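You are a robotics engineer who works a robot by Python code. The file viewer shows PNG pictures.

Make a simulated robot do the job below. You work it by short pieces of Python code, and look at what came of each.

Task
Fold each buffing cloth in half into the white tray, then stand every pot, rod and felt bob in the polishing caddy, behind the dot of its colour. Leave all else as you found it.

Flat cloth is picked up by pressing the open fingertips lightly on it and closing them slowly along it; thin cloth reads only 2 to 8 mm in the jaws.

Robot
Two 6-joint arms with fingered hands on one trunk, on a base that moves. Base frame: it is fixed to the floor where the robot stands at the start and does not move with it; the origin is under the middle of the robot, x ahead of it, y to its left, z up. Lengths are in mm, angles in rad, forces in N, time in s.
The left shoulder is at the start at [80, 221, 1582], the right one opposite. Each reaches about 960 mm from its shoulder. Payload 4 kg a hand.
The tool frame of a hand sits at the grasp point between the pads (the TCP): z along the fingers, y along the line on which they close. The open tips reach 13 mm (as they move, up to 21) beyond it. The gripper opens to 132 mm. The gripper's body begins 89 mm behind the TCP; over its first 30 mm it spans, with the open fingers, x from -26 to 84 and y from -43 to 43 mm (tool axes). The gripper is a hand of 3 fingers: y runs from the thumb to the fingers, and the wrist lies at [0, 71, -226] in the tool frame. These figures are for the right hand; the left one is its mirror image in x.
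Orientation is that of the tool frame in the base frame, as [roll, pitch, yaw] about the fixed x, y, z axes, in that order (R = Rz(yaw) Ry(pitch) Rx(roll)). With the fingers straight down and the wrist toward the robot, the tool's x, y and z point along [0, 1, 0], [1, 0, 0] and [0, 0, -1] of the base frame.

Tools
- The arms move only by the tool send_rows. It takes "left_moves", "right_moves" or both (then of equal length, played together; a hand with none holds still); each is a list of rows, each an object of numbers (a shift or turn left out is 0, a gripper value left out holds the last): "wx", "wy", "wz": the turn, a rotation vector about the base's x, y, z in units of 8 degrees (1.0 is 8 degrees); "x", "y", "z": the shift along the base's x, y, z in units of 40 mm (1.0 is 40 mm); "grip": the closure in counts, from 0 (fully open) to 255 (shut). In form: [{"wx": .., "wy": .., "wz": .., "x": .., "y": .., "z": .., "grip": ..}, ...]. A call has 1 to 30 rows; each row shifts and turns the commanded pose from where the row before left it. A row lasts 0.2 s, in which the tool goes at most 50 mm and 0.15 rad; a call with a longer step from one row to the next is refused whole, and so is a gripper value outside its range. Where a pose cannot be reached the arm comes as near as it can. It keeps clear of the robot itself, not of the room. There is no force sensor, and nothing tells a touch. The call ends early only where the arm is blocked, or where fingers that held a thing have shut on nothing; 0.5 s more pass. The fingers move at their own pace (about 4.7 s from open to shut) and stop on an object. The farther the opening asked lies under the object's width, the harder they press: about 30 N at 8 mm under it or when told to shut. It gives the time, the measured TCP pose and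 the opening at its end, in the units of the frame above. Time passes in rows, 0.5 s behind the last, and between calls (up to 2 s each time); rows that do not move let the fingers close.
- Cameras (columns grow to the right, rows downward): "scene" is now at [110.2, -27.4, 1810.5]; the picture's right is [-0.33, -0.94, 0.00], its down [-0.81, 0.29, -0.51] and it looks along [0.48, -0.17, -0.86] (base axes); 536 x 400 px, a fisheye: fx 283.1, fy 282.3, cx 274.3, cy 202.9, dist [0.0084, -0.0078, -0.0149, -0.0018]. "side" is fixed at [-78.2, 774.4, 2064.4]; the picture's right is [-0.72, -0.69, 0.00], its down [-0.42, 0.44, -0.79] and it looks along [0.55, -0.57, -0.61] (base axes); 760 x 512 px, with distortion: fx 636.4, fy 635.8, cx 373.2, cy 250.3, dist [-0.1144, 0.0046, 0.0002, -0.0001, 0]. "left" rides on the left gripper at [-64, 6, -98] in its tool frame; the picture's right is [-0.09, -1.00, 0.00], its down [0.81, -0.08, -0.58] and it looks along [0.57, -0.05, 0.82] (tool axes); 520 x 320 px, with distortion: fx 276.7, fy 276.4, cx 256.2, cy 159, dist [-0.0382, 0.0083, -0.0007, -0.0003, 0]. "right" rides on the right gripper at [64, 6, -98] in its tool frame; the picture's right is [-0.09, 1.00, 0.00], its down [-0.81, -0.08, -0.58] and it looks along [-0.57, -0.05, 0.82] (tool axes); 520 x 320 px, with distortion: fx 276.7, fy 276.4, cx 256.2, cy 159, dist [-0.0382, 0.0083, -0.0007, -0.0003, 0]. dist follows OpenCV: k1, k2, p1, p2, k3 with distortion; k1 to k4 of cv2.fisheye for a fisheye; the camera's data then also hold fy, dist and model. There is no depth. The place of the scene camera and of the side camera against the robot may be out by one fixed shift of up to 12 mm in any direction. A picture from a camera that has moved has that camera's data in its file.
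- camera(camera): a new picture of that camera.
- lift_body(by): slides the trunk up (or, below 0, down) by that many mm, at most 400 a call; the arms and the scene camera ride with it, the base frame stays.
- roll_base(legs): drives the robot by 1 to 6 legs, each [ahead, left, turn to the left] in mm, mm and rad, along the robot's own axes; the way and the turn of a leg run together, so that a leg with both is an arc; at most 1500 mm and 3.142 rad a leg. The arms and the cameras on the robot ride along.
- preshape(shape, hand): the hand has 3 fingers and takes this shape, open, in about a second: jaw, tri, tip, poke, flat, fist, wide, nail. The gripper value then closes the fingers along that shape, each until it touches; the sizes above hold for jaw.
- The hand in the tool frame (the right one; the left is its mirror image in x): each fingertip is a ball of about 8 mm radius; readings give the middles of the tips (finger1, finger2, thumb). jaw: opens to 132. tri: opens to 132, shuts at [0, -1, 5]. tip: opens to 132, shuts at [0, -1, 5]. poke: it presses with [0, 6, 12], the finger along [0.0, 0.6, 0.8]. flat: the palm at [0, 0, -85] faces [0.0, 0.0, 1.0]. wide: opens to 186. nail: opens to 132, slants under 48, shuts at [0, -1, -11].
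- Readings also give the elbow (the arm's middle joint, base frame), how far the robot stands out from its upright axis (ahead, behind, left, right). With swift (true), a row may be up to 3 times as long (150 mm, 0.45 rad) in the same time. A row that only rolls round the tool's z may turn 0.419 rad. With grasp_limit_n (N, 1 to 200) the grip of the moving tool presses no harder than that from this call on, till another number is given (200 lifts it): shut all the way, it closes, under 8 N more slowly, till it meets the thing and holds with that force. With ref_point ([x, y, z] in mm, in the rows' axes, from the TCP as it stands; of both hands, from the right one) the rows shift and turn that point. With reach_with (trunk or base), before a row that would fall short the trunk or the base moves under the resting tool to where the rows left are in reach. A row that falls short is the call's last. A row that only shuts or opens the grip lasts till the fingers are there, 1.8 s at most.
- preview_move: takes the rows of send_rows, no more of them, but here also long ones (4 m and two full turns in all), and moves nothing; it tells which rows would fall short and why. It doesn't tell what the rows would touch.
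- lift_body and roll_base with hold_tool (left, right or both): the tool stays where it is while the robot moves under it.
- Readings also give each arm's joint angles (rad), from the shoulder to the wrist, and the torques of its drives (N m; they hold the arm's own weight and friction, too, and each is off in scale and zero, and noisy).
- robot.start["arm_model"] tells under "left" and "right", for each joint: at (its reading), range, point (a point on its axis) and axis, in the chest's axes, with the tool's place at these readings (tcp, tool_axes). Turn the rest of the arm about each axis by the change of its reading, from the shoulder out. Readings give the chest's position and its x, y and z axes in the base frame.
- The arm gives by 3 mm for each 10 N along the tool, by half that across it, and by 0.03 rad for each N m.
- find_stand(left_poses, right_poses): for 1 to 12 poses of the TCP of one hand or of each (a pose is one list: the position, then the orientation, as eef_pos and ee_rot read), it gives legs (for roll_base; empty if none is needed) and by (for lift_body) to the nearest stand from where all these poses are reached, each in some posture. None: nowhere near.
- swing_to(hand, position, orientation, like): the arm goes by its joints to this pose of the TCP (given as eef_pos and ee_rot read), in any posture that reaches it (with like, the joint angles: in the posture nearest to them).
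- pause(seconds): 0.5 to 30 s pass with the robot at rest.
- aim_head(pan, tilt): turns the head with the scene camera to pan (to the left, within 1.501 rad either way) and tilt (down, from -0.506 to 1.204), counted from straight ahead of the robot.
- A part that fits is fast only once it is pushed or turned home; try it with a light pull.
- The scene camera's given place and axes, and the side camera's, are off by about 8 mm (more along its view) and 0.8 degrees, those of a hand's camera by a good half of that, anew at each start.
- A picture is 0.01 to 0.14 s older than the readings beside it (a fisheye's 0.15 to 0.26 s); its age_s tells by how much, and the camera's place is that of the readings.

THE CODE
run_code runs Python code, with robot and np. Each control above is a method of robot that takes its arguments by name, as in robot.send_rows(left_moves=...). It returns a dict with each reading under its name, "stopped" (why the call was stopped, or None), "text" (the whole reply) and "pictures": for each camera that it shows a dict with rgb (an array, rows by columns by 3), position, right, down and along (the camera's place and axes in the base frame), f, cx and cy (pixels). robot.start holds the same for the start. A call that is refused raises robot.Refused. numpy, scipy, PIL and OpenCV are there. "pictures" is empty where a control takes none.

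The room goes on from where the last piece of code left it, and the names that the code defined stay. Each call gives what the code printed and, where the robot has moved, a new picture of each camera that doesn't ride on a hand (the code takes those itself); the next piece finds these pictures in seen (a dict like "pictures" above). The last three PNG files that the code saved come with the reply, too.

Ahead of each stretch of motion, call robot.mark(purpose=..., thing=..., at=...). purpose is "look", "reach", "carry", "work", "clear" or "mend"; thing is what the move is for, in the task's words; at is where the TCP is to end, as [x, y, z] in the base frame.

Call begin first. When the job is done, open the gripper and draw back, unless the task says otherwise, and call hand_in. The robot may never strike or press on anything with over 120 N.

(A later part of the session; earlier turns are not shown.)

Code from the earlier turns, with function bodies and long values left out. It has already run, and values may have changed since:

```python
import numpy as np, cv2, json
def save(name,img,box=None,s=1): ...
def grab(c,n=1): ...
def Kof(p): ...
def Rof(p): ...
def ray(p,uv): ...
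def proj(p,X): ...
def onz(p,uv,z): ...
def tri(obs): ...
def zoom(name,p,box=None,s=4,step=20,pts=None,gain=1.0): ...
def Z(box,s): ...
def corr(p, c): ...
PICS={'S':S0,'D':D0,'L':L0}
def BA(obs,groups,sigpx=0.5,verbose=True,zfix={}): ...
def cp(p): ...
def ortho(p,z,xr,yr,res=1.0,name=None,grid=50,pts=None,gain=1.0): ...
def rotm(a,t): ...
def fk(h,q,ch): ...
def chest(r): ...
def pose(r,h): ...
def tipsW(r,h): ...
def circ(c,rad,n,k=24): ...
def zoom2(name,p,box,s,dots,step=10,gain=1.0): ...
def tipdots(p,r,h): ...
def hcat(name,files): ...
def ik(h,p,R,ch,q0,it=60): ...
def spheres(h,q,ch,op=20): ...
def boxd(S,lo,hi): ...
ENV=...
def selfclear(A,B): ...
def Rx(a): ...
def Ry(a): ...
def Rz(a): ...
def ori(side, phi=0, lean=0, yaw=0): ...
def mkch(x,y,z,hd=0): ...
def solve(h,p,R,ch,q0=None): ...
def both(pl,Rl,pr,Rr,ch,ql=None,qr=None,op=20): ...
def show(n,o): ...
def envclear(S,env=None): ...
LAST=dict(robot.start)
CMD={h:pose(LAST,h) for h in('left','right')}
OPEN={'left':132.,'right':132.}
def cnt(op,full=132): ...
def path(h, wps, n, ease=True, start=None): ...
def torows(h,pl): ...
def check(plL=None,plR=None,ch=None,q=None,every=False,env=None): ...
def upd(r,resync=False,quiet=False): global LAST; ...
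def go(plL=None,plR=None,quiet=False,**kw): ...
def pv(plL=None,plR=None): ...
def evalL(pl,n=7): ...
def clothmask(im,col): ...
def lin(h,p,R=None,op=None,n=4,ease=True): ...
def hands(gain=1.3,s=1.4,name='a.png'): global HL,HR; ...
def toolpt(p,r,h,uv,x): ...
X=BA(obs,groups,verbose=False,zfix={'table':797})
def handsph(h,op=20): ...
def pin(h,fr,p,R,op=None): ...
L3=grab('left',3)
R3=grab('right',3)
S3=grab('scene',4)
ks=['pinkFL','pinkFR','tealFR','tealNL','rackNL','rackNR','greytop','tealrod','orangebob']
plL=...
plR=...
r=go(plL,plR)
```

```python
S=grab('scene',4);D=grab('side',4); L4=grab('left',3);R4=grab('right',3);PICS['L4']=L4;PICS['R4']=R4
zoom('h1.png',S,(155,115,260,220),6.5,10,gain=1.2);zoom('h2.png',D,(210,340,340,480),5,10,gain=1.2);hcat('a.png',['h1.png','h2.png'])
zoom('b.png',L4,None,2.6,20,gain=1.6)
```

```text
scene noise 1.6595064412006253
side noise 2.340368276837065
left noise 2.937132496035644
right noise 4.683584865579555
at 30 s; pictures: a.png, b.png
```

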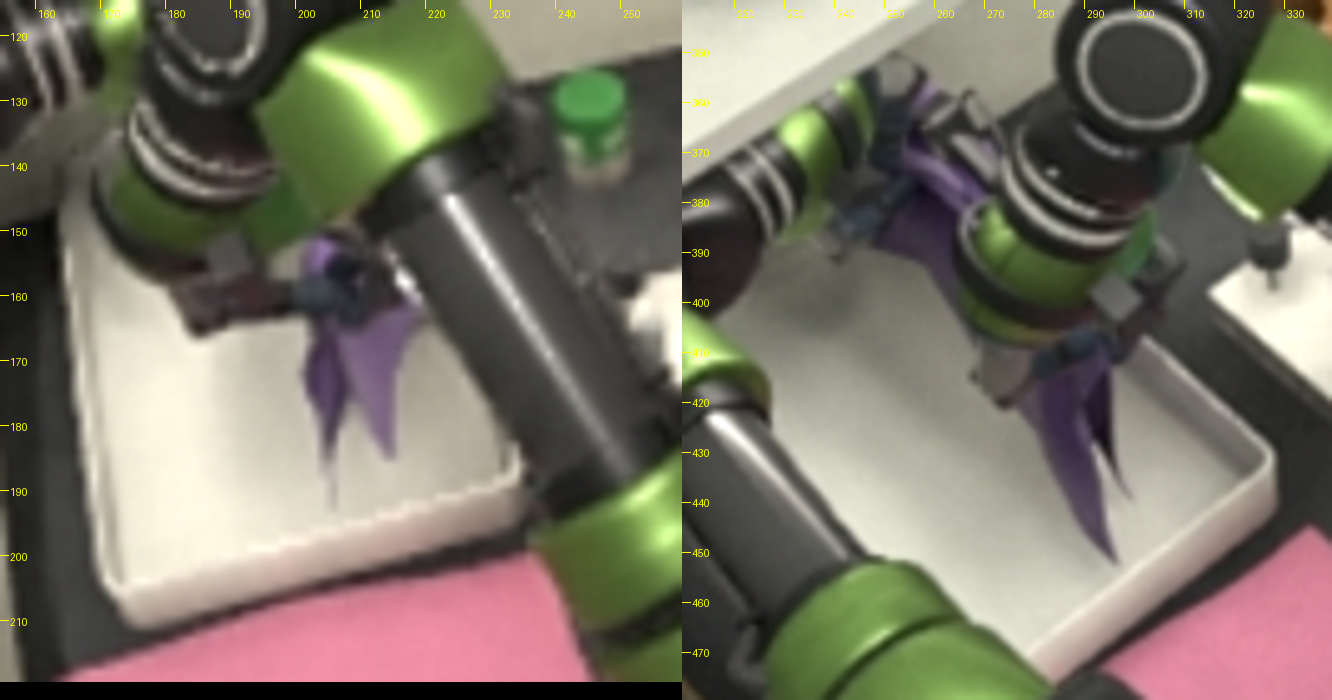

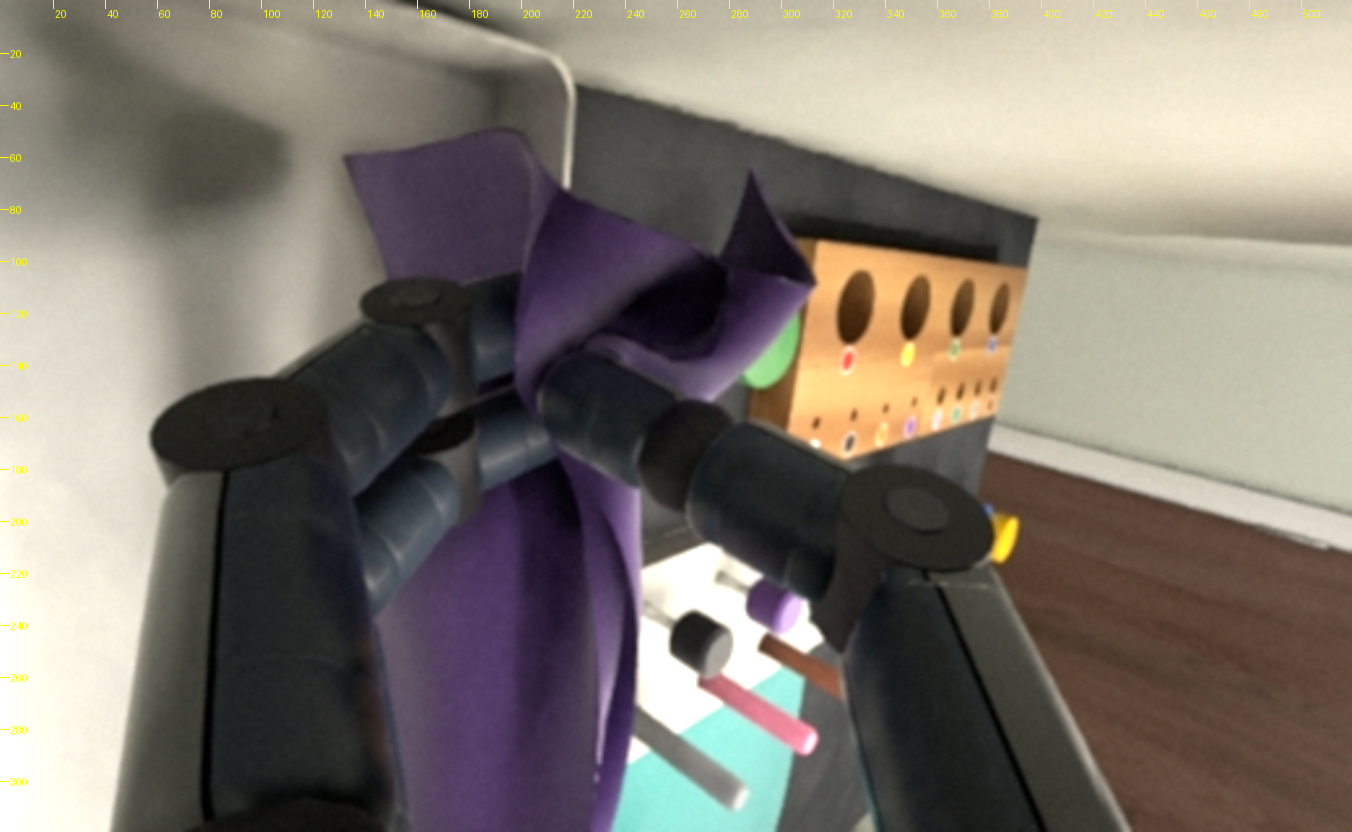

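```python
print(tri([(cp(S),np.array((205.3,193))),(cp(D),np.array((296.5,452.3)))]),tri([(cp(S),np.array((214.7,185))),(cp(D),np.array((299.5,439.5)))]))
print(onz(cp(L4),[(132,59)],815).round(),onz(cp(L4),[(132,59)],830).round())
plL=path('left',[pin('left',.25,[838,262,895],ori(1,19,43)),pin('left',.65,[838,312,868],ori(1,19,37)),pin('left',1,[838,345,832],ori(1,19,31))],14)
plR=path('right',[pin('right',.25,[672,272,908],ori(-1,15,12)),pin('right',.65,[671,326,876],ori(-1,14,13)),pin('right',1,[671,362,828],ori(-1,13,13))],14)
q=check(plL,plR); pv(plL,plR)
```

```text
(array([632.8, 300.8, 832.5]), [array([0.1, 0.9]), array([-0.5, -1.1])]) (array([662.1, 267.5, 817.8]), [array([0. , 0.7]), array([-0.4, -0.9])])
[[876. 252. 815.]] [[875. 258. 830.]]
{'eL': (9, 'trayL', 'row', 13), 'eR': (-4, 'trayL', 'row', 13), 'self': (14, 16, 18, 'row', 13), 'mL': (0.59, 'row', 13), 'mR': (0.24, 'row', 0), 'dq': (0.05, 0)} steps [(15, 0.025), (16, 0.005)]
every row is in reach
at 30 s; pictures: scene, side
```

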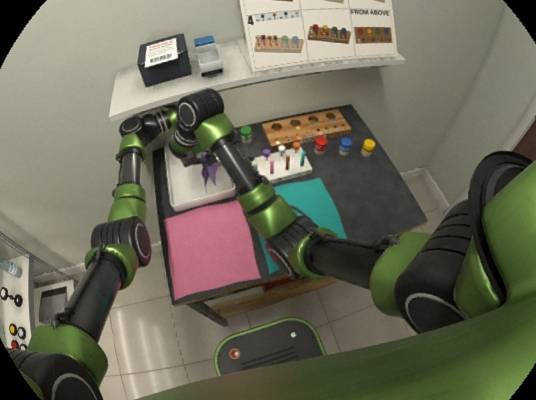

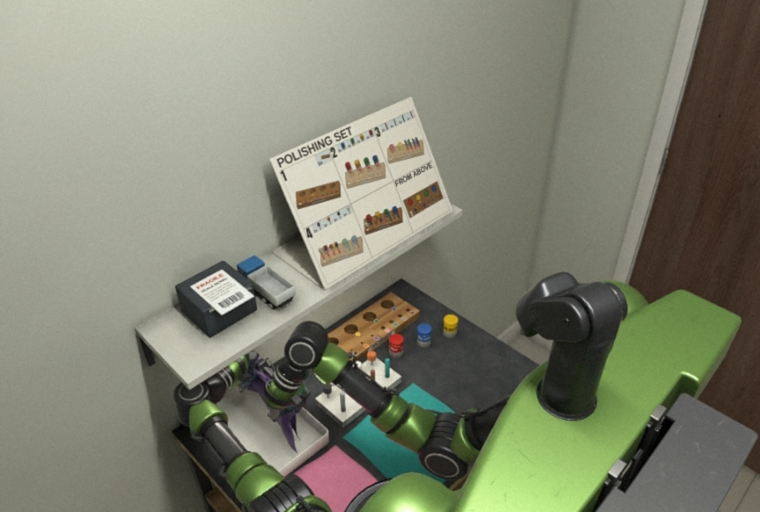

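```python
plL=path('left',[pin('left',.22,[838,242,894],ori(1,19,43)),pin('left',.55,[838,298,878],ori(1,19,38)),pin('left',.85,[838,351,848],ori(1,19,31)),pin('left',1,[838,345,832],ori(1,19,31))],20)
plR=path('right',[pin('right',.22,[673,234,904],ori(-1,16,10)),pin('right',.55,[672,302,890],ori(-1,14,11)),pin('right',.85,[671,368,850],ori(-1,13,12)),pin('right',1,[671,358,831],ori(-1,13,12))],20)
q=check(plL,plR); pv(plL,plR)
robot.mark(purpose='work',thing='purple buffing cloth',at=[838,328,843])
r=go(plL,plR); hands(1.5)
def trayview(name='b.png'):
    global S,D
    S=grab('scene',3);D=grab('side',3)
    zoom('h1.png',S,(155,115,260,220),6.5,10,gain=1.2);zoom('h2.png',D,(185,355,335,495),4.8,10,gain=1.2);hcat(name,['h1.png','h2.png'])
trayview()
```

```text
{'eL': (9, 'trayL', 'row', 19), 'eR': (-2, 'trayL', 'row', 18), 'self': (14, 16, 18, 'row', 15), 'mL': (0.59, 'row', 19), 'mR': (0.23, 'row', 0), 'dq': (0.06, 0)} steps [(15, 0.025), (19, 0.009)]
every row is in reach
left [838.8 327.6 839.7] err [ 0.5  0.2 -1.8] [-0.3 -0.1  0.3] open 12.0 [[-11.9, 24.4, 4.3], [12.1, 26.2, 3.9], [-0.5, 15.1, -6.0]]
right [671.1 365.2 828.4] err [ 0.1  0.8 -1.2] [ 0.1 -0.   0. ] open 9.5 [[11.6, 11.8, 3.8], [-12.5, 12.0, 3.5], [0.0, 1.2, -3.4]]
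t 34.7 stopped None chest [57.5, 284.7, 1302.2] base [51.6, 286.4, -0.002]
scene noise 1.6585562183976506
side noise 2.343027009510128
at 35 s; pictures: scene, side, a.png, b.png
```

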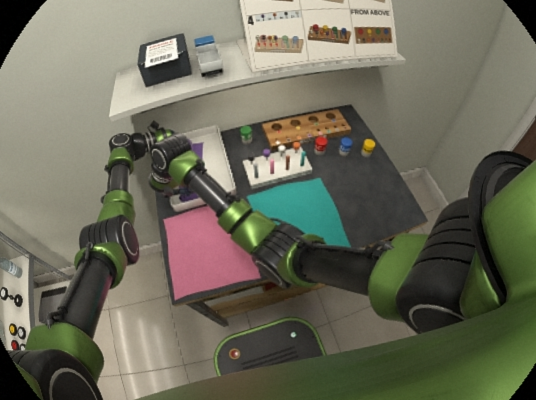

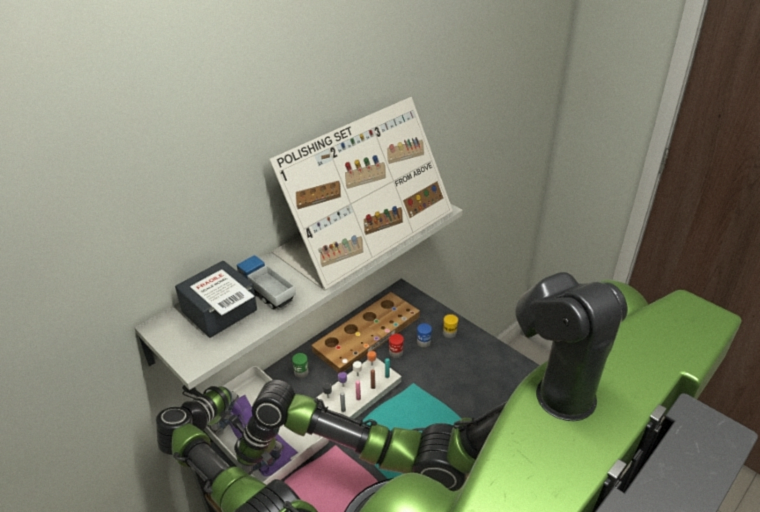

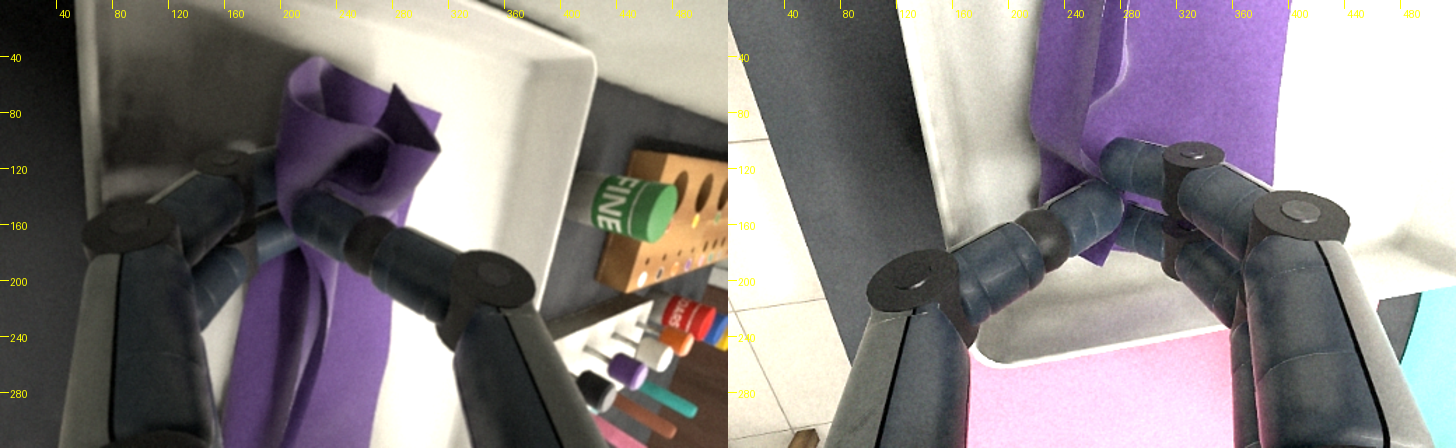

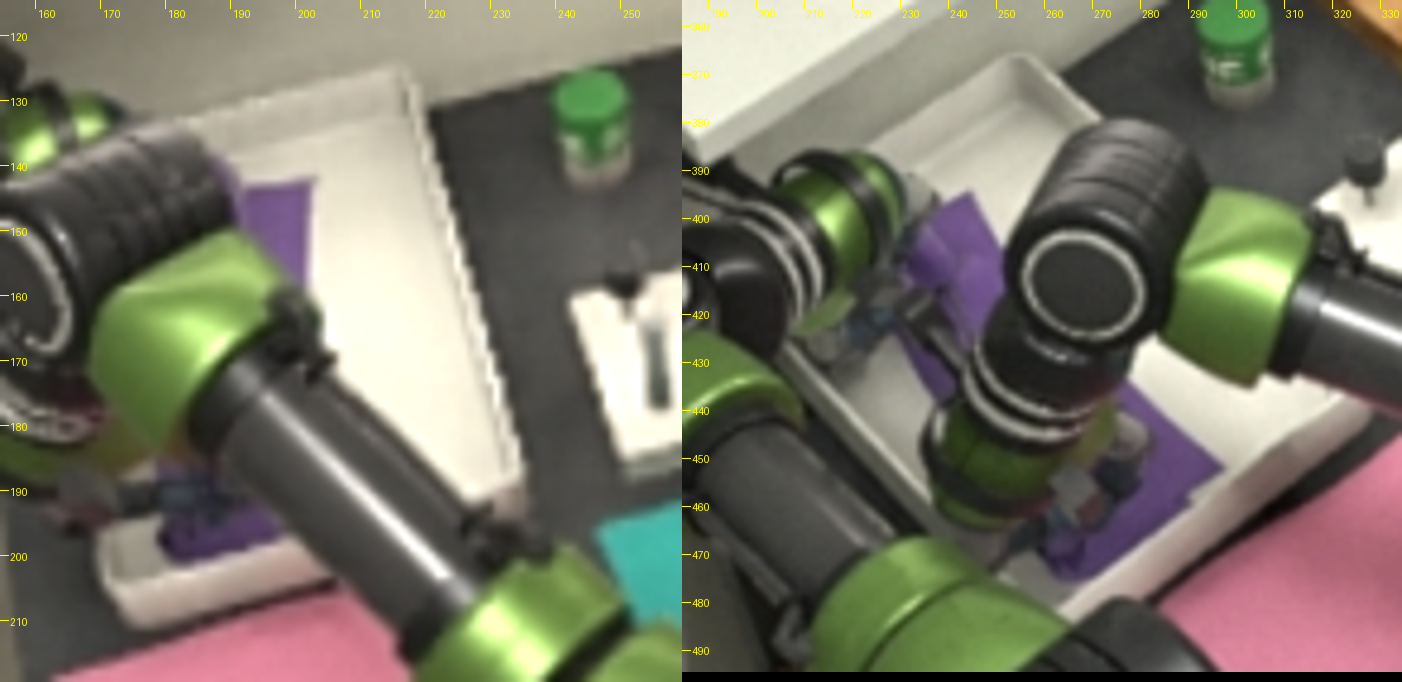

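```python
robot.mark(purpose='clear',thing='purple buffing cloth',at=[820,365,895])
pl0,pr0=CMD['left'][0].copy(),CMD['right'][0].copy()
OPEN['left']=12.;OPEN['right']=10.
plL=path('left',[(.45,pl0+[0,3,3],None,42),(1,pl0+[-18,38,52],ori(1,22,33),45)],12,ease=False)
plR=path('right',[(.45,pr0+[0,2,9],None,36),(1,pr0+[-12,16,62],ori(-1,16,10),45)],12,ease=False)
check(plL,plR)
r=go(plL,plR); hands(1.5); trayview()
```

```text
{'eL': (5, 'trayL', 'row', 2), 'eR': (-5, 'trayL', 'row', 1), 'self': (16, 16, 18, 'row', 0), 'mL': (0.59, 'row', 0), 'mR': (0.46, 'row', 11), 'dq': (0.07, 8)} steps [(14, 0.01), (12, 0.01)]
left [820.1 365.  893.1] err [-0.2 -0.4 -0.4] [-0.2  0.2 -0.1] open 43.2 [[-11.7, 30.1, 4.8], [11.8, 30.5, 5.5], [0.1, -30.9, 3.9]]
right [658.7 380.2 890.8] err [-0.3 -0.2 -0.8] [-0.1 -0.1 -0.1] open 45.0 [[12.4, 31.2, 5.4], [-11.7, 30.5, 5.1], [-0.2, -31.7, 4.4]]
t 39.3 stopped None chest [57.2, 284.8, 1302.2] base [51.6, 286.4, -0.002]
scene noise 1.6590988419261659
side noise 2.3384318131310655
at 39 s; pictures: scene, side, a.png, b.png
```

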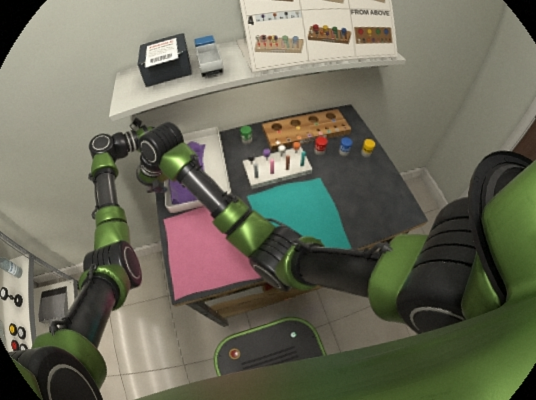

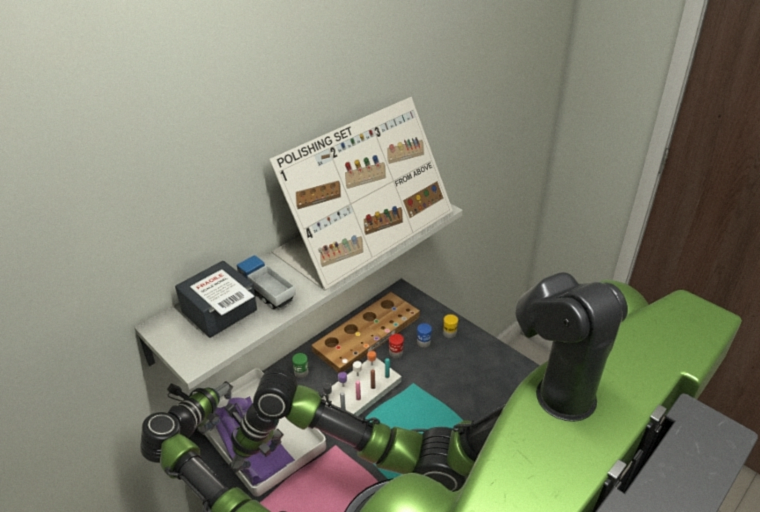

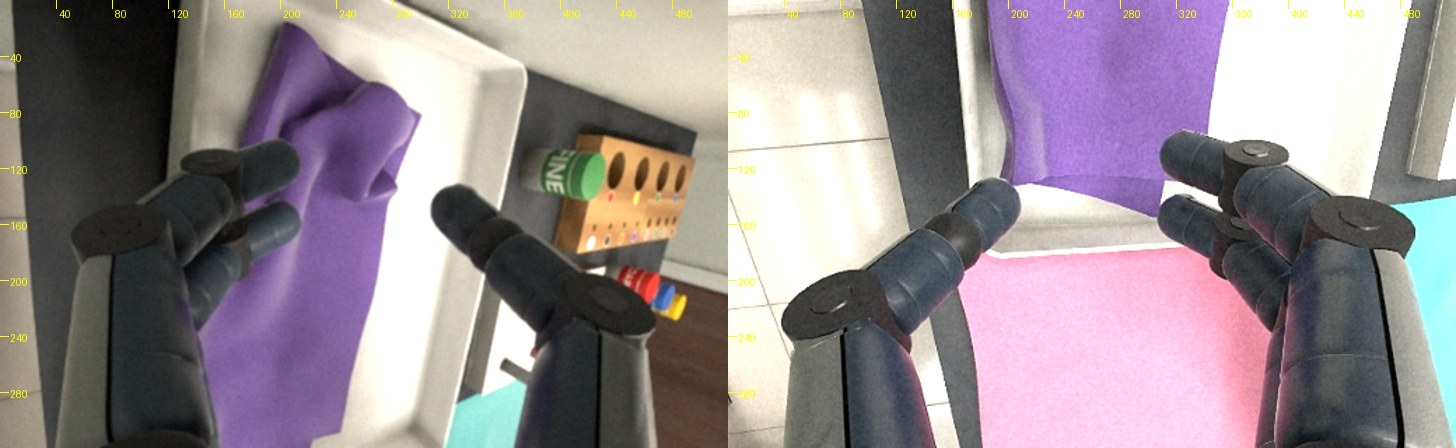

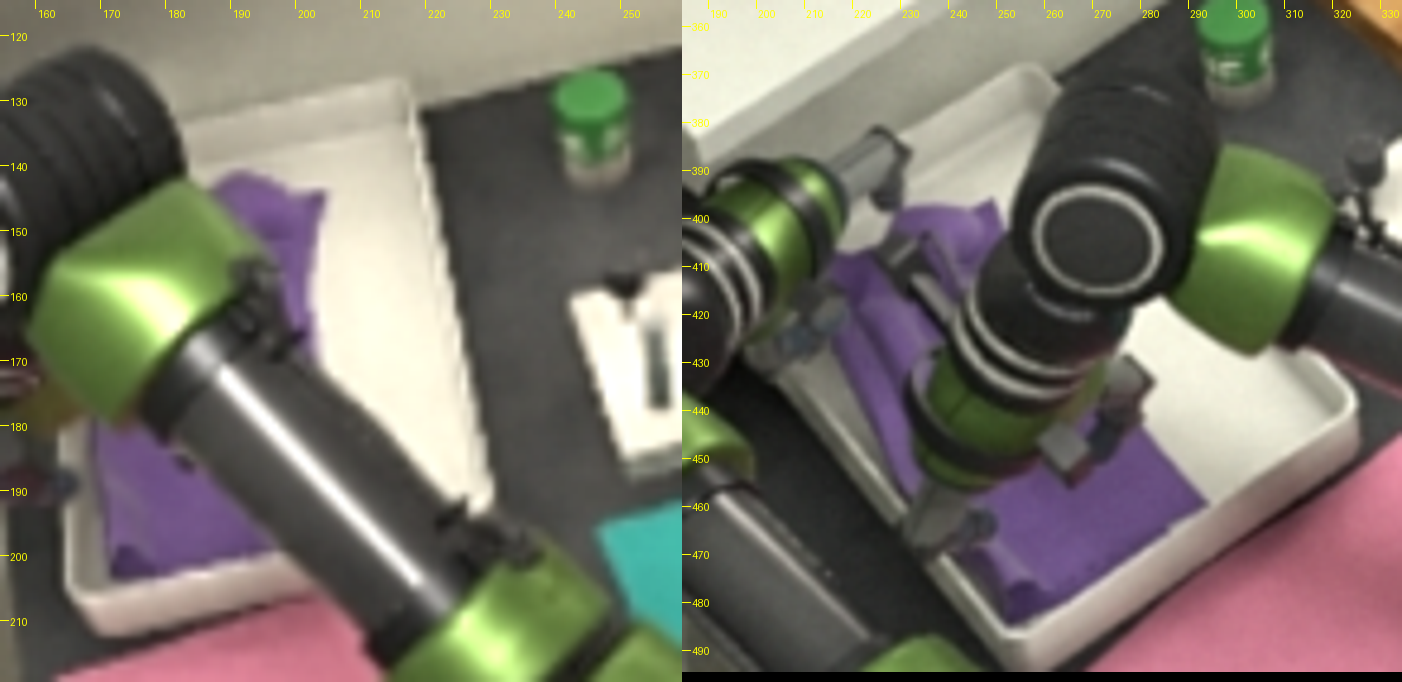

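```python
L5=grab('left',4);R5=grab('right',4);PICS['L5']=L5;PICS['R5']=R5
zoom('a.png',L5,(120,0,400,320),4,20,gain=1.5)
ortho(L5,804,(600,930),(180,450),0.45,'h1.png',gain=1.5);ortho(R5,804,(600,930),(180,450),0.45,'h2.png',gain=1.0);hcat('b.png',['h1.png','h2.png'])
ortho(D,836,(590,940),(170,480),0.5,'h1.png');ortho(S,836,(590,940),(170,480),0.5,'h2.png');hcat('c.png',['h1.png','h2.png'])
```

```text
left noise 2.05586823021587
right noise 3.704249323303714
at 39 s; pictures: a.png, b.png, c.png
```

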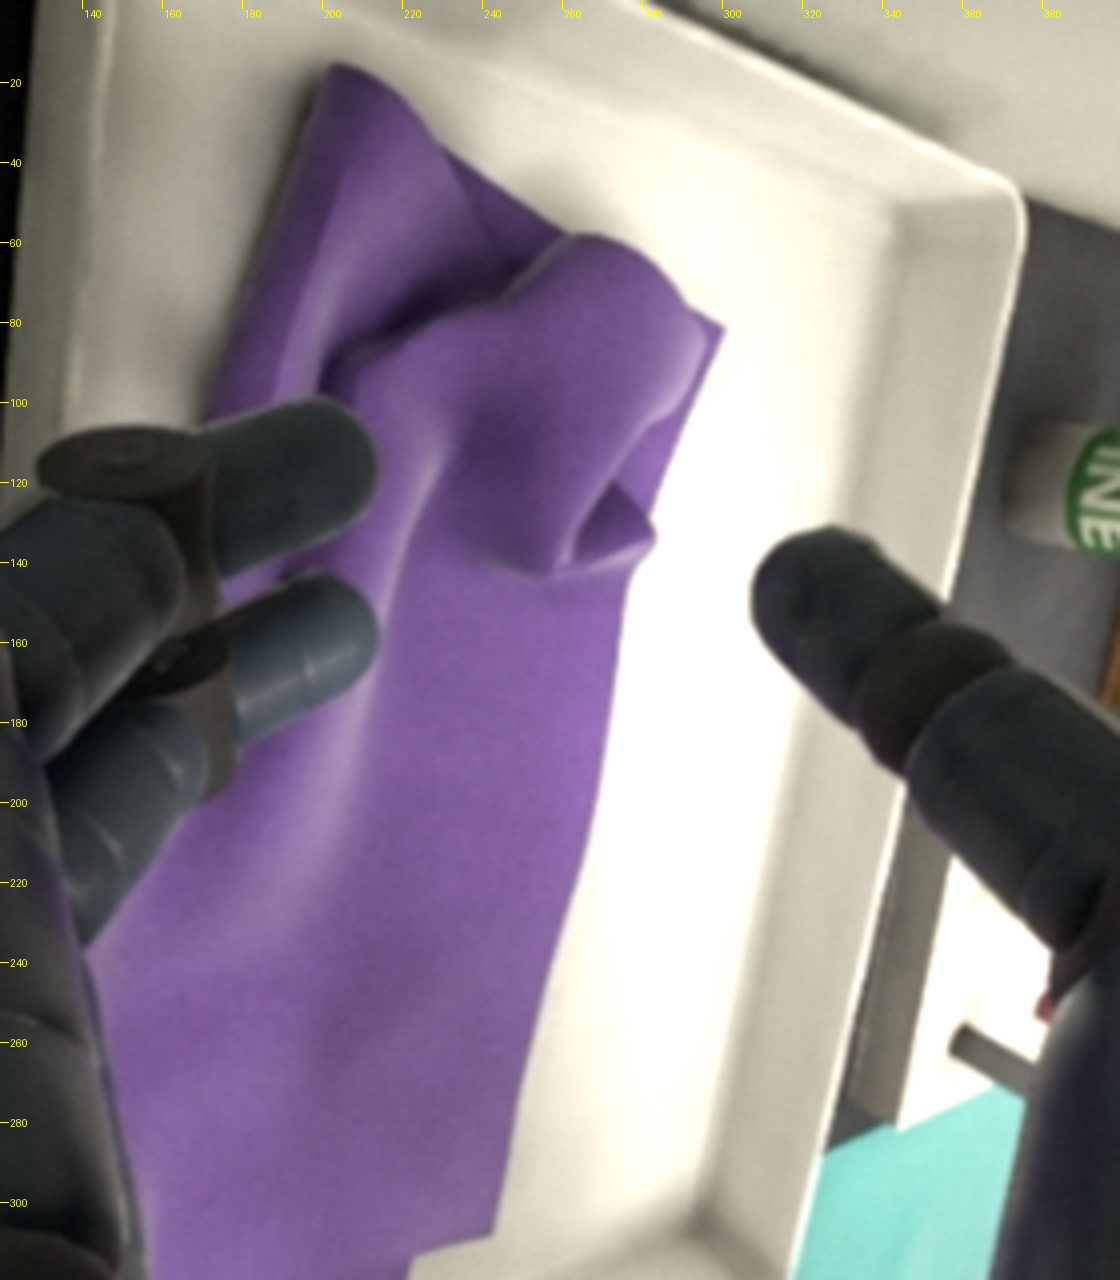

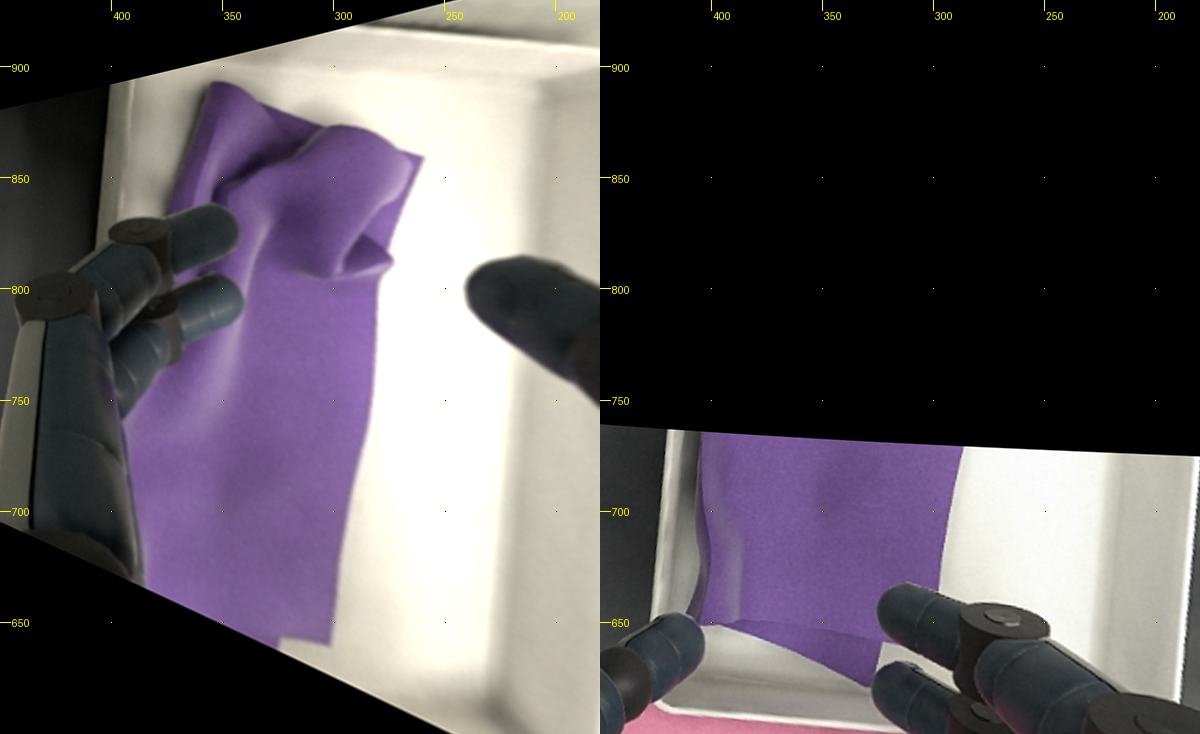

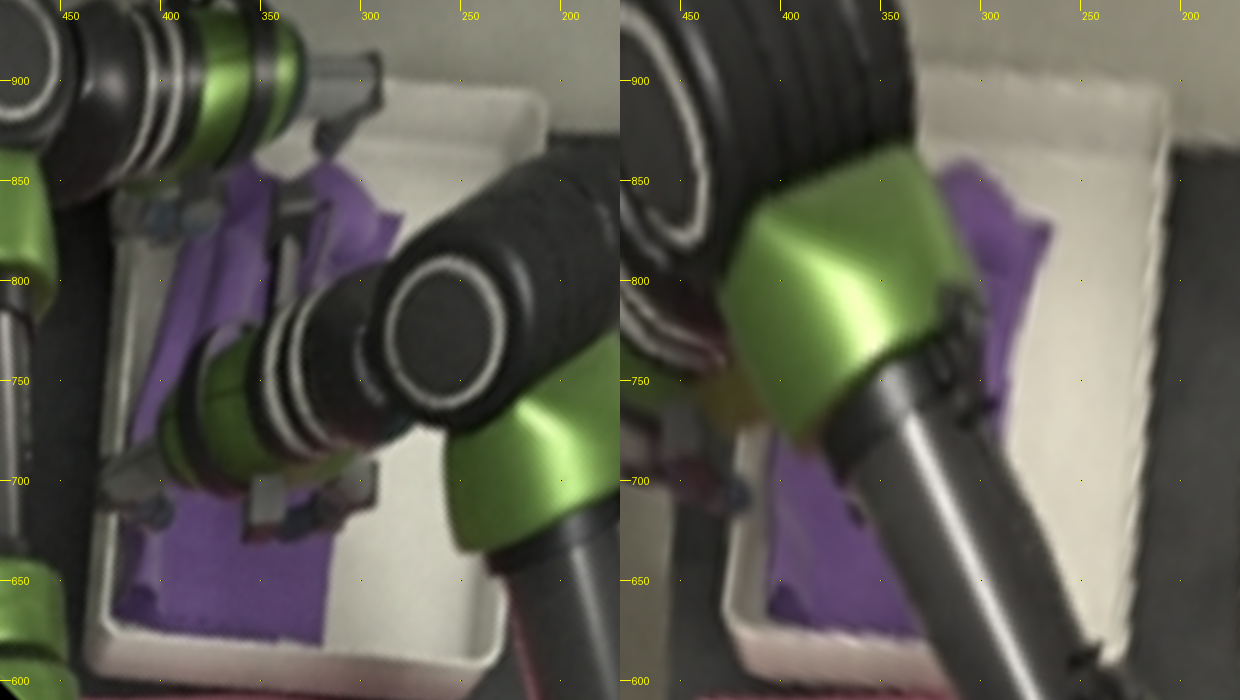

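```python
R5=grab('right',8); g=dict(R5); g['rgb']=(255*(R5['rgb']/255.)**1.5).astype(np.uint8)
zoom('a.png',g,(140,0,400,200),5,20,gain=1.6)
S=grab('scene',10);D=grab('side',10)
zoom('h1.png',S,(160,130,215,215),10,10,gain=1.5);zoom('h2.png',D,(205,385,300,495),8,10,gain=1.8);hcat('b.png',['h1.png','h2.png'])
```

```text
right noise 3.9547881090981036
scene noise 1.6637319241963113
side noise 2.3380926439345857
at 39 s; pictures: a.png, b.png
```

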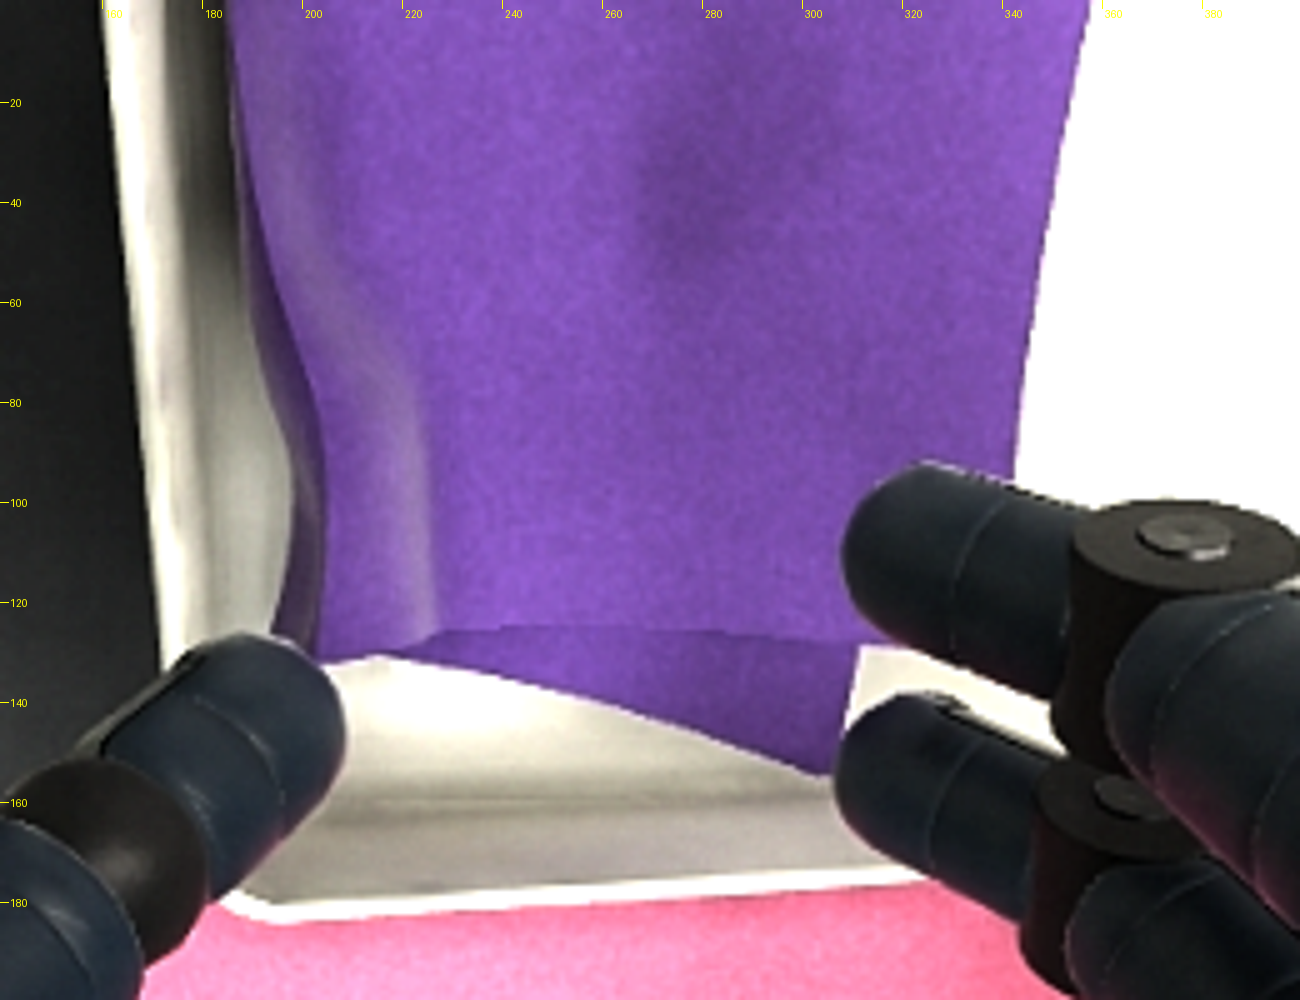

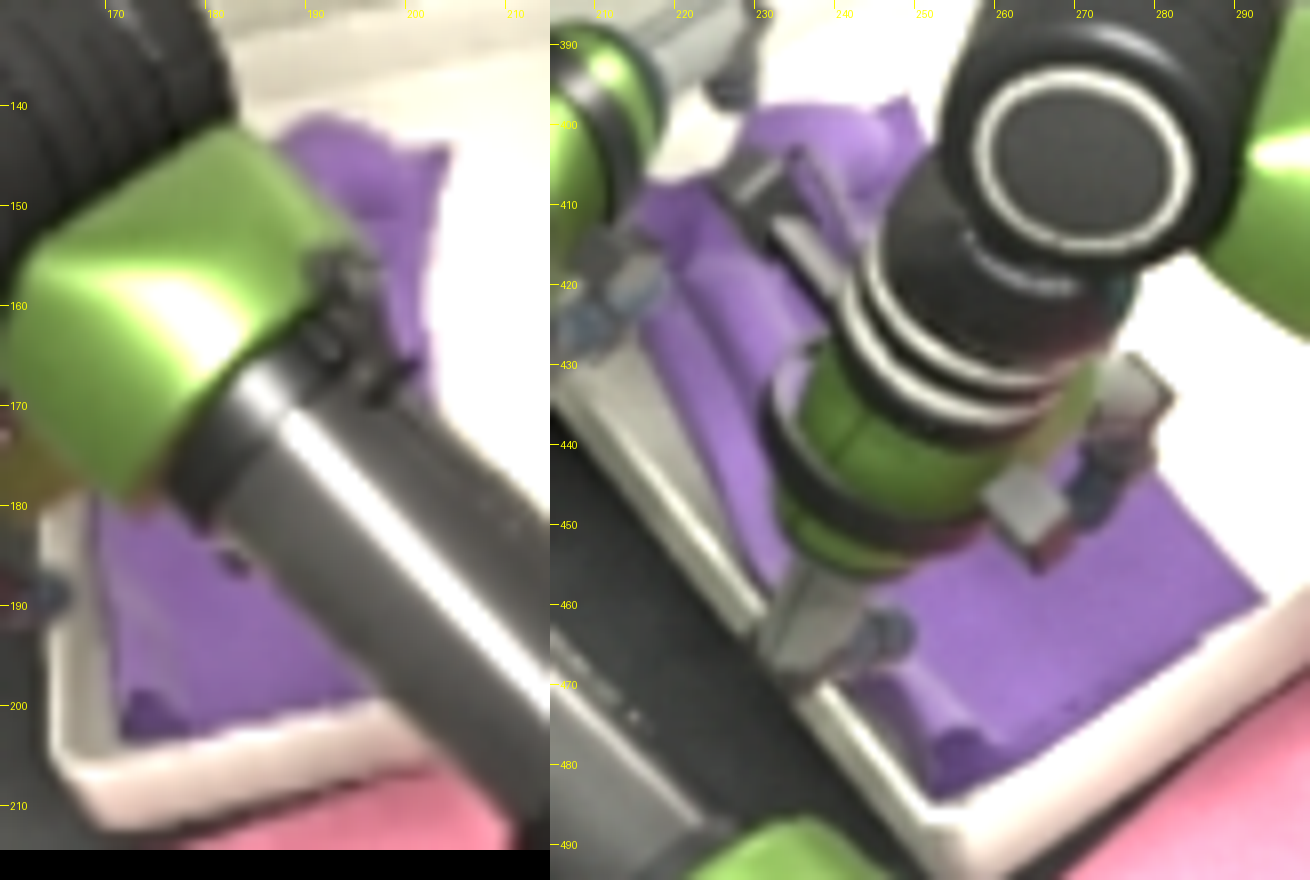

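```python
def settray(cx,cy,yaw):
    global TRAY; TRAY=(cx,cy,yaw)
settray(760,317,-5)
_ec=envclear
def envclear(S,env=None):
    env=env or ENV; d={}
    St=S.copy(); St[:,:3]=(S[:,:3]-[TRAY[0],TRAY[1],0])@Rz(TRAY[2])
    for k,b in env.items():
        if k.startswith('tray'): continue
        d[k]=boxd(S if k!='tab' else S[15:],*b).min()
    if TRAY[0]>0:
      for k,b in {'trayL':([-144,95,790],[144,101,837]),'trayR':([-144,-101,790],[144,-95,837]),'trayN':([-145,-100,790],[-139,100,837]),'trayF':([139,-100,790],[145,100,837])}.items(): d[k]=boxd(St,*b).min()
    k=min(d,key=d.get); return round(d[k]),k
RLm=ori(1,26,-3)
plR=path('right',[(.35,[580,300,925],ori(-1,18,5),55),(1,[420,90,880],ori(-1,18,0),44)],12)
plL=path('left',[(.35,[820,345,890],ori(1,26,30),None),(1,[838,286,862],RLm,44)],12)
check(plL,plR); pv(plL,plR)
robot.mark(purpose='mend',thing='purple buffing cloth',at=[846,284,826])
r=go(plL,plR)
L6=grab('left',3);PICS['L6']=L6; S=grab('scene',6);D=grab('side',6)
zoom('a.png',L6,None,2.5,20,gain=1.4); trayview()
```

```text
{'eL': (4, 'shelfL', 'row', 8), 'eR': (48, 'trayN', 'row', 0), 'self': (37, 16, 18, 'row', 0), 'mL': (0.66, 'row', 0), 'mR': (0.08, 'row', 11), 'dq': (0.12, 3)} steps [(11, 0.092), (41, 0.025)]
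every row is in reach
left [838.2 286.4 861. ] err [ 0.2  0.4 -1. ] [-0.2  0.  -0.1] open 43.2 [[-11.7, 30.1, 4.8], [11.8, 30.5, 5.5], [0.1, -30.9, 3.9]]
right [419.4  88.9 879.7] err [-0.6 -1.1 -0.3] [0.  0.2 0.2] open 43.0 [[12.4, 31.2, 5.4], [-11.7, 30.5, 5.1], [-0.6, -31.1, 3.5]]
t 43.3 stopped None chest [55.9, 283.2, 1302.2] base [51.6, 286.4, -0.002]
left noise 3.515539193629581
scene noise 1.6591913035236399
side noise 2.341839855107865
scene noise 1.6569813104630648
side noise 2.3407176557905665
at 43 s; pictures: scene, side, a.png, b.png
```

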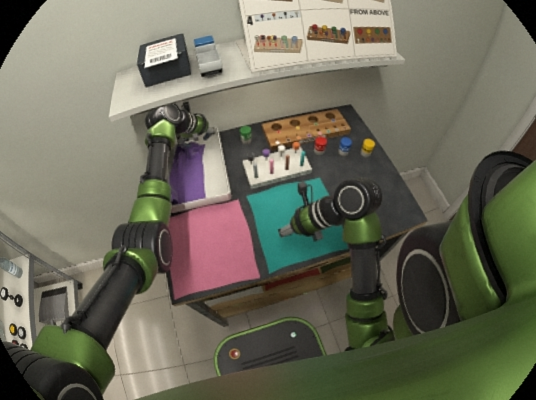

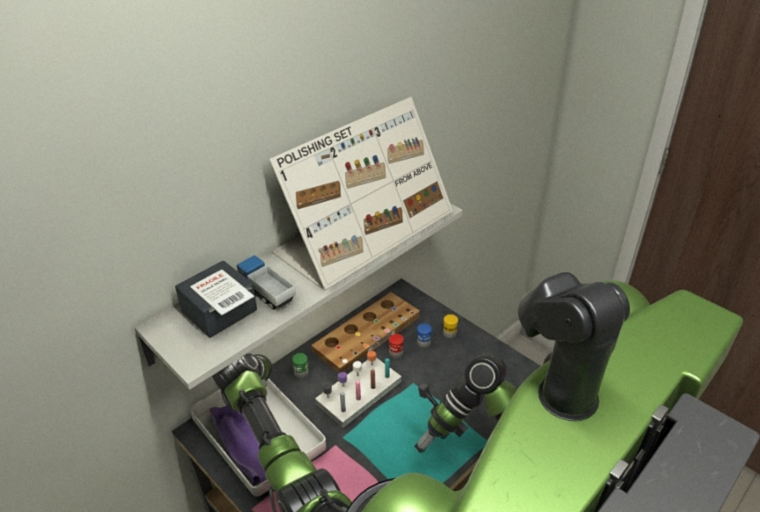

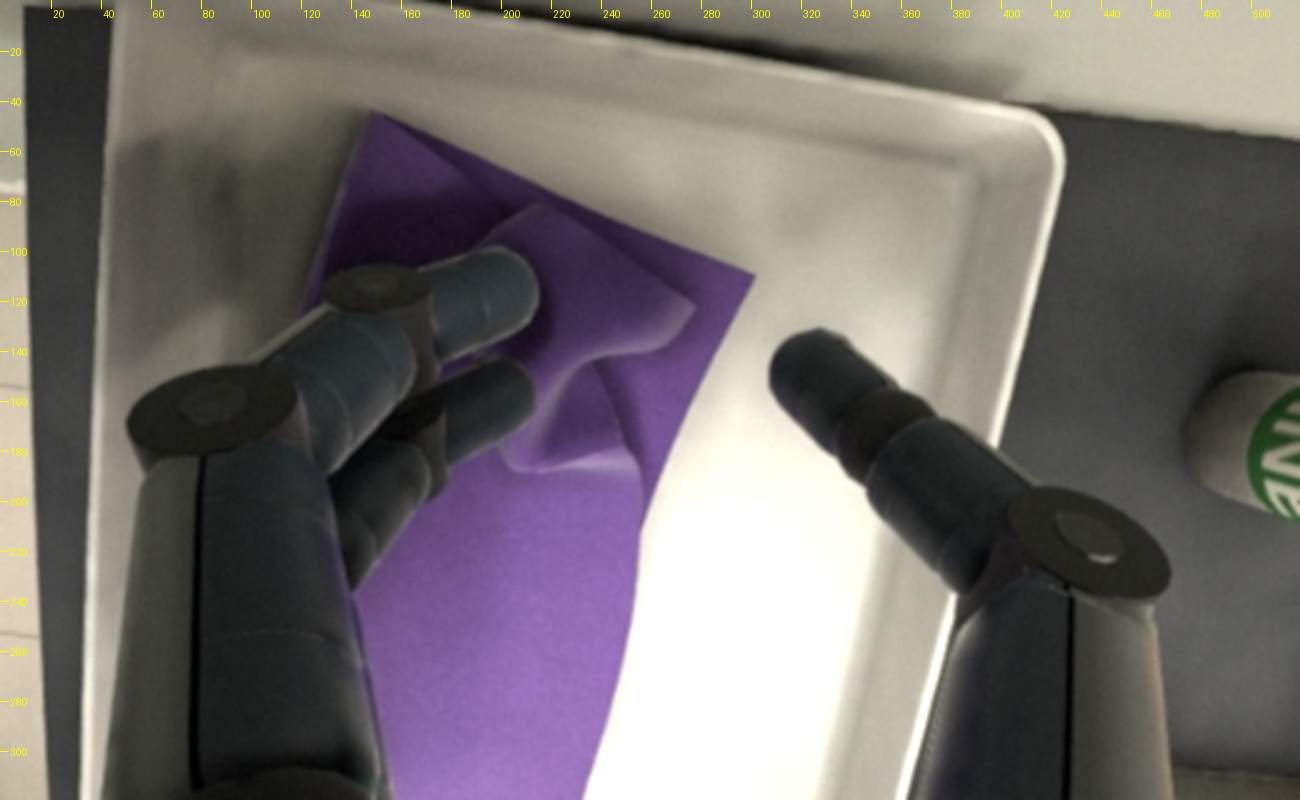

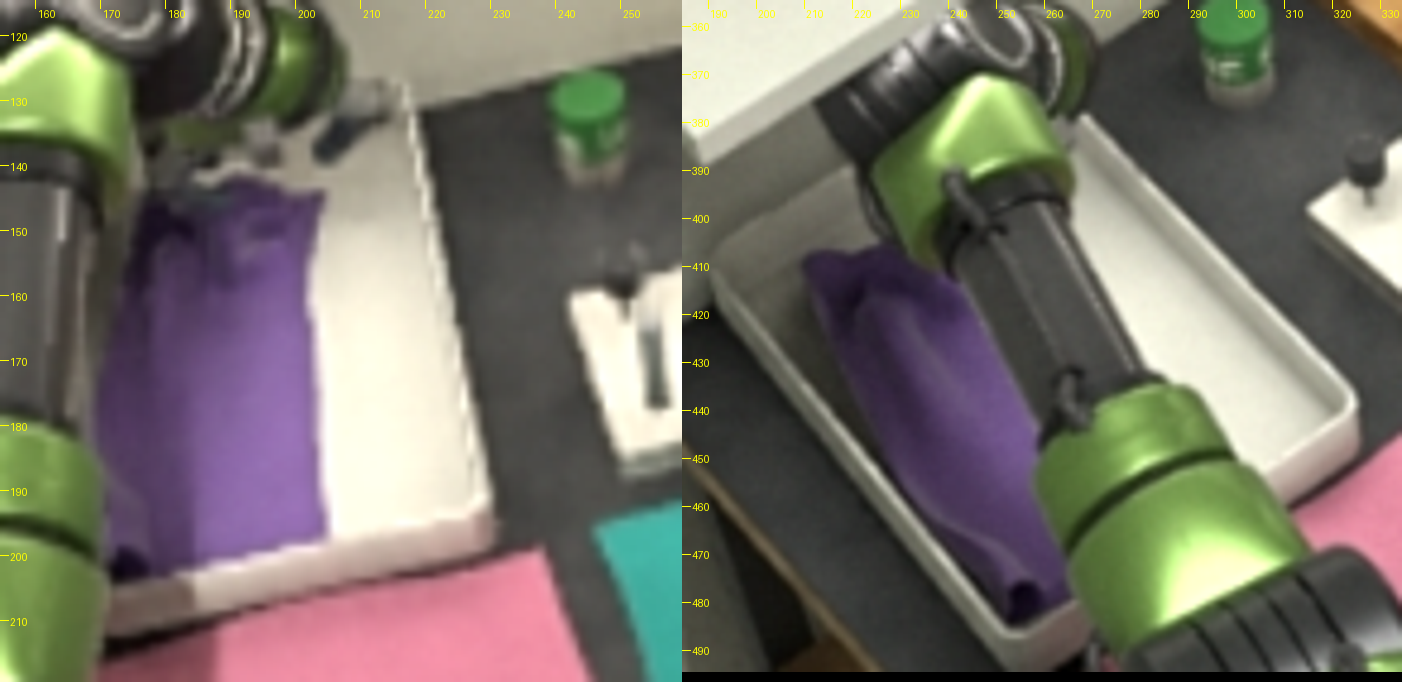

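```python
for n,a,b in(('bot',(301.5,110),(300.5,81)),('topcorner',(278,123),(294,84)),('p1',(206,187),(257,143)),('p2',(255,185),(283,134)),('p3',(238,145),(273,121)),('farpk',(216,81),(262,58)),('fold',(149,45),(204,15))):
    print(n,tri([(cp(L6),np.array(a)),(cp(L5),np.array(b))]))
print('tray FR',onz(cp(L6),[(419,50)],836).round(), 'rims',onz(cp(L6),[(44,40),(34,300),(400,170),(364,300),(300,25)],836).round())
ortho(D,836,(590,940),(170,480),0.5,'h1.png');ortho(S,836,(590,940),(170,480),0.5,'h2.png');hcat('c.png',['h1.png','h2.png'])
```

```text
bot (array([859.9, 261.4, 805.6]), [array([-0. ,  0.1]), array([ 0. , -0.1])])
topcorner (array([853.5, 276.3, 814.4]), [array([-0. , -4.4]), array([-0.1,  3.3])])
p1 (array([809.8, 315.8, 823.6]), [array([-0. ,  0.4]), array([-0. , -0.3])])
p2 (array([814.1, 287. , 819.6]), [array([-0. , -2.2]), array([0.2, 1.6])])
p3 (array([830.9, 299. , 818.8]), [array([-0.7,  8.5]), array([ 0.2, -6.6])])
farpk (array([871.6, 314.2, 818.7]), [array([0., 1.]), array([ 0.1, -0.8])])
fold (array([891.4, 357. , 810.9]), [array([-0.1, -0.8]), array([-0.1,  0.7])])
tray FR [[894. 209. 836.]] rims [[885. 402. 836.]
 [733. 415. 836.]
 [832. 209. 836.]
 [752. 217. 836.]
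 [901. 271. 836.]]
at 43 s; pictures: c.png
```

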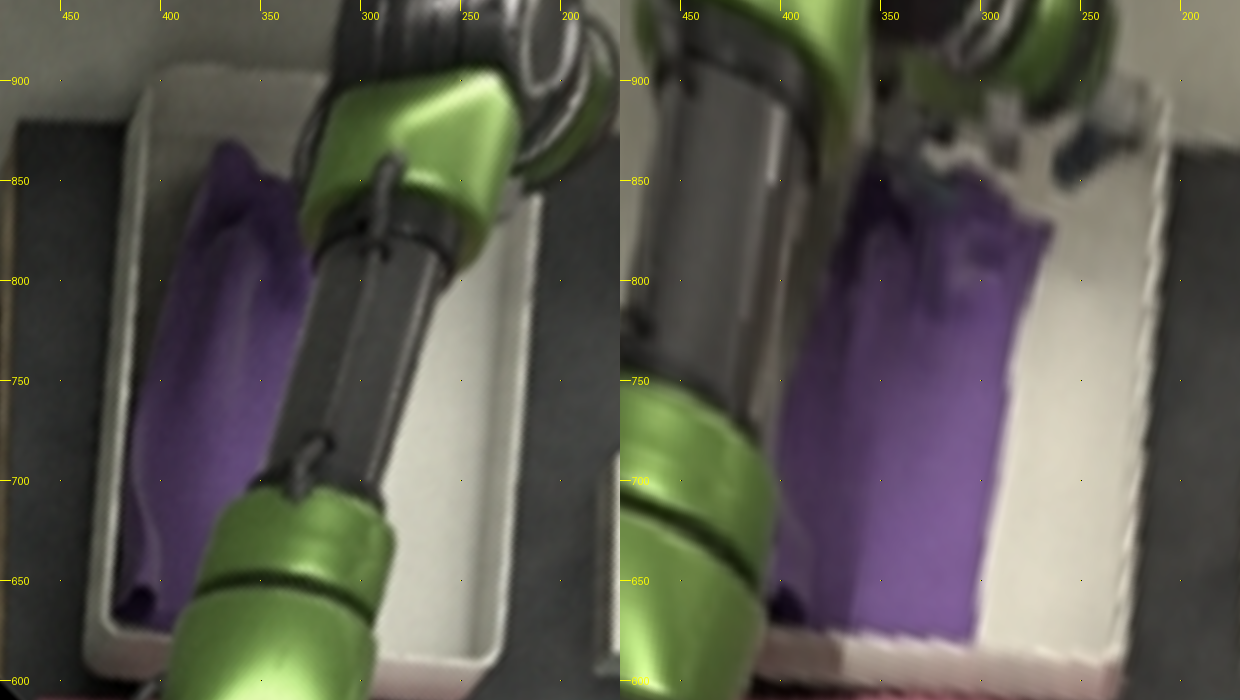

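```python
settray(762,315,-5)
def shut(h,op=0,limit=None,rows=1,quiet=False):
    kw={} if limit is None else dict(grasp_limit_n=limit)
    hs=[h] if isinstance(h,str) else h
    r=robot.send_rows(**{x+'_moves':[{'grip':cnt(op)}]*rows for x in hs},**kw)
    for x in hs: OPEN[x]=op
    return upd(r,quiet=quiet)
plL=lin('left',[848,290,827],ori(1,26,-5),40,5); check(plL)
r=go(plL); r=shut('left',0,10)
HL=grab('left',2); zoom('a.png',HL,None,2.5,20,gain=1.4)
```

```text
{'eL': (10, 'shelfL', 'row', 0), 'eR': (146, 'tab', 'row', 0), 'self': (209, 28, 15, 'row', 0), 'mL': (0.74, 'row', 4), 'mR': (0.08, 'row', 0), 'dq': (0.06, 0)} steps [(9, 0.009)]
left [847.9 290.2 826.3] err [-0.1  0.2 -0.7] [-0.1 -0.  -0.2] open 40.0 [[-11.5, 28.8, 4.7], [11.6, 29.0, 6.1], [0.0, -30.2, 3.9]]
right [419.4  89.  879.7] err [-0.6 -1.  -0.3] [0.  0.2 0.2] open 43.0 [[12.4, 31.2, 5.4], [-11.7, 30.5, 5.1], [-0.6, -31.1, 3.5]]
t 44.8 stopped None chest [56.0, 283.2, 1302.2] base [51.6, 286.4, -0.002]
left [847.9 290.2 826.2] err [-0.1  0.2 -0.8] [-0.1 -0.  -0.2] open 0.0 [[-11.9, 5.4, 6.2], [12.6, 4.6, 6.8], [-0.1, -6.9, 4.4]]
right [419.4  89.  879.7] err [-0.6 -1.  -0.3] [-0.   0.2  0.1] open 43.0 [[12.4, 31.2, 5.4], [-11.7, 30.5, 5.1], [-0.6, -31.1, 3.5]]
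t 47.3 stopped None chest [55.9, 283.2, 1302.2] base [51.6, 286.4, -0.002]
left noise 6.682431617650741
at 47 s; pictures: scene, side, a.png
```

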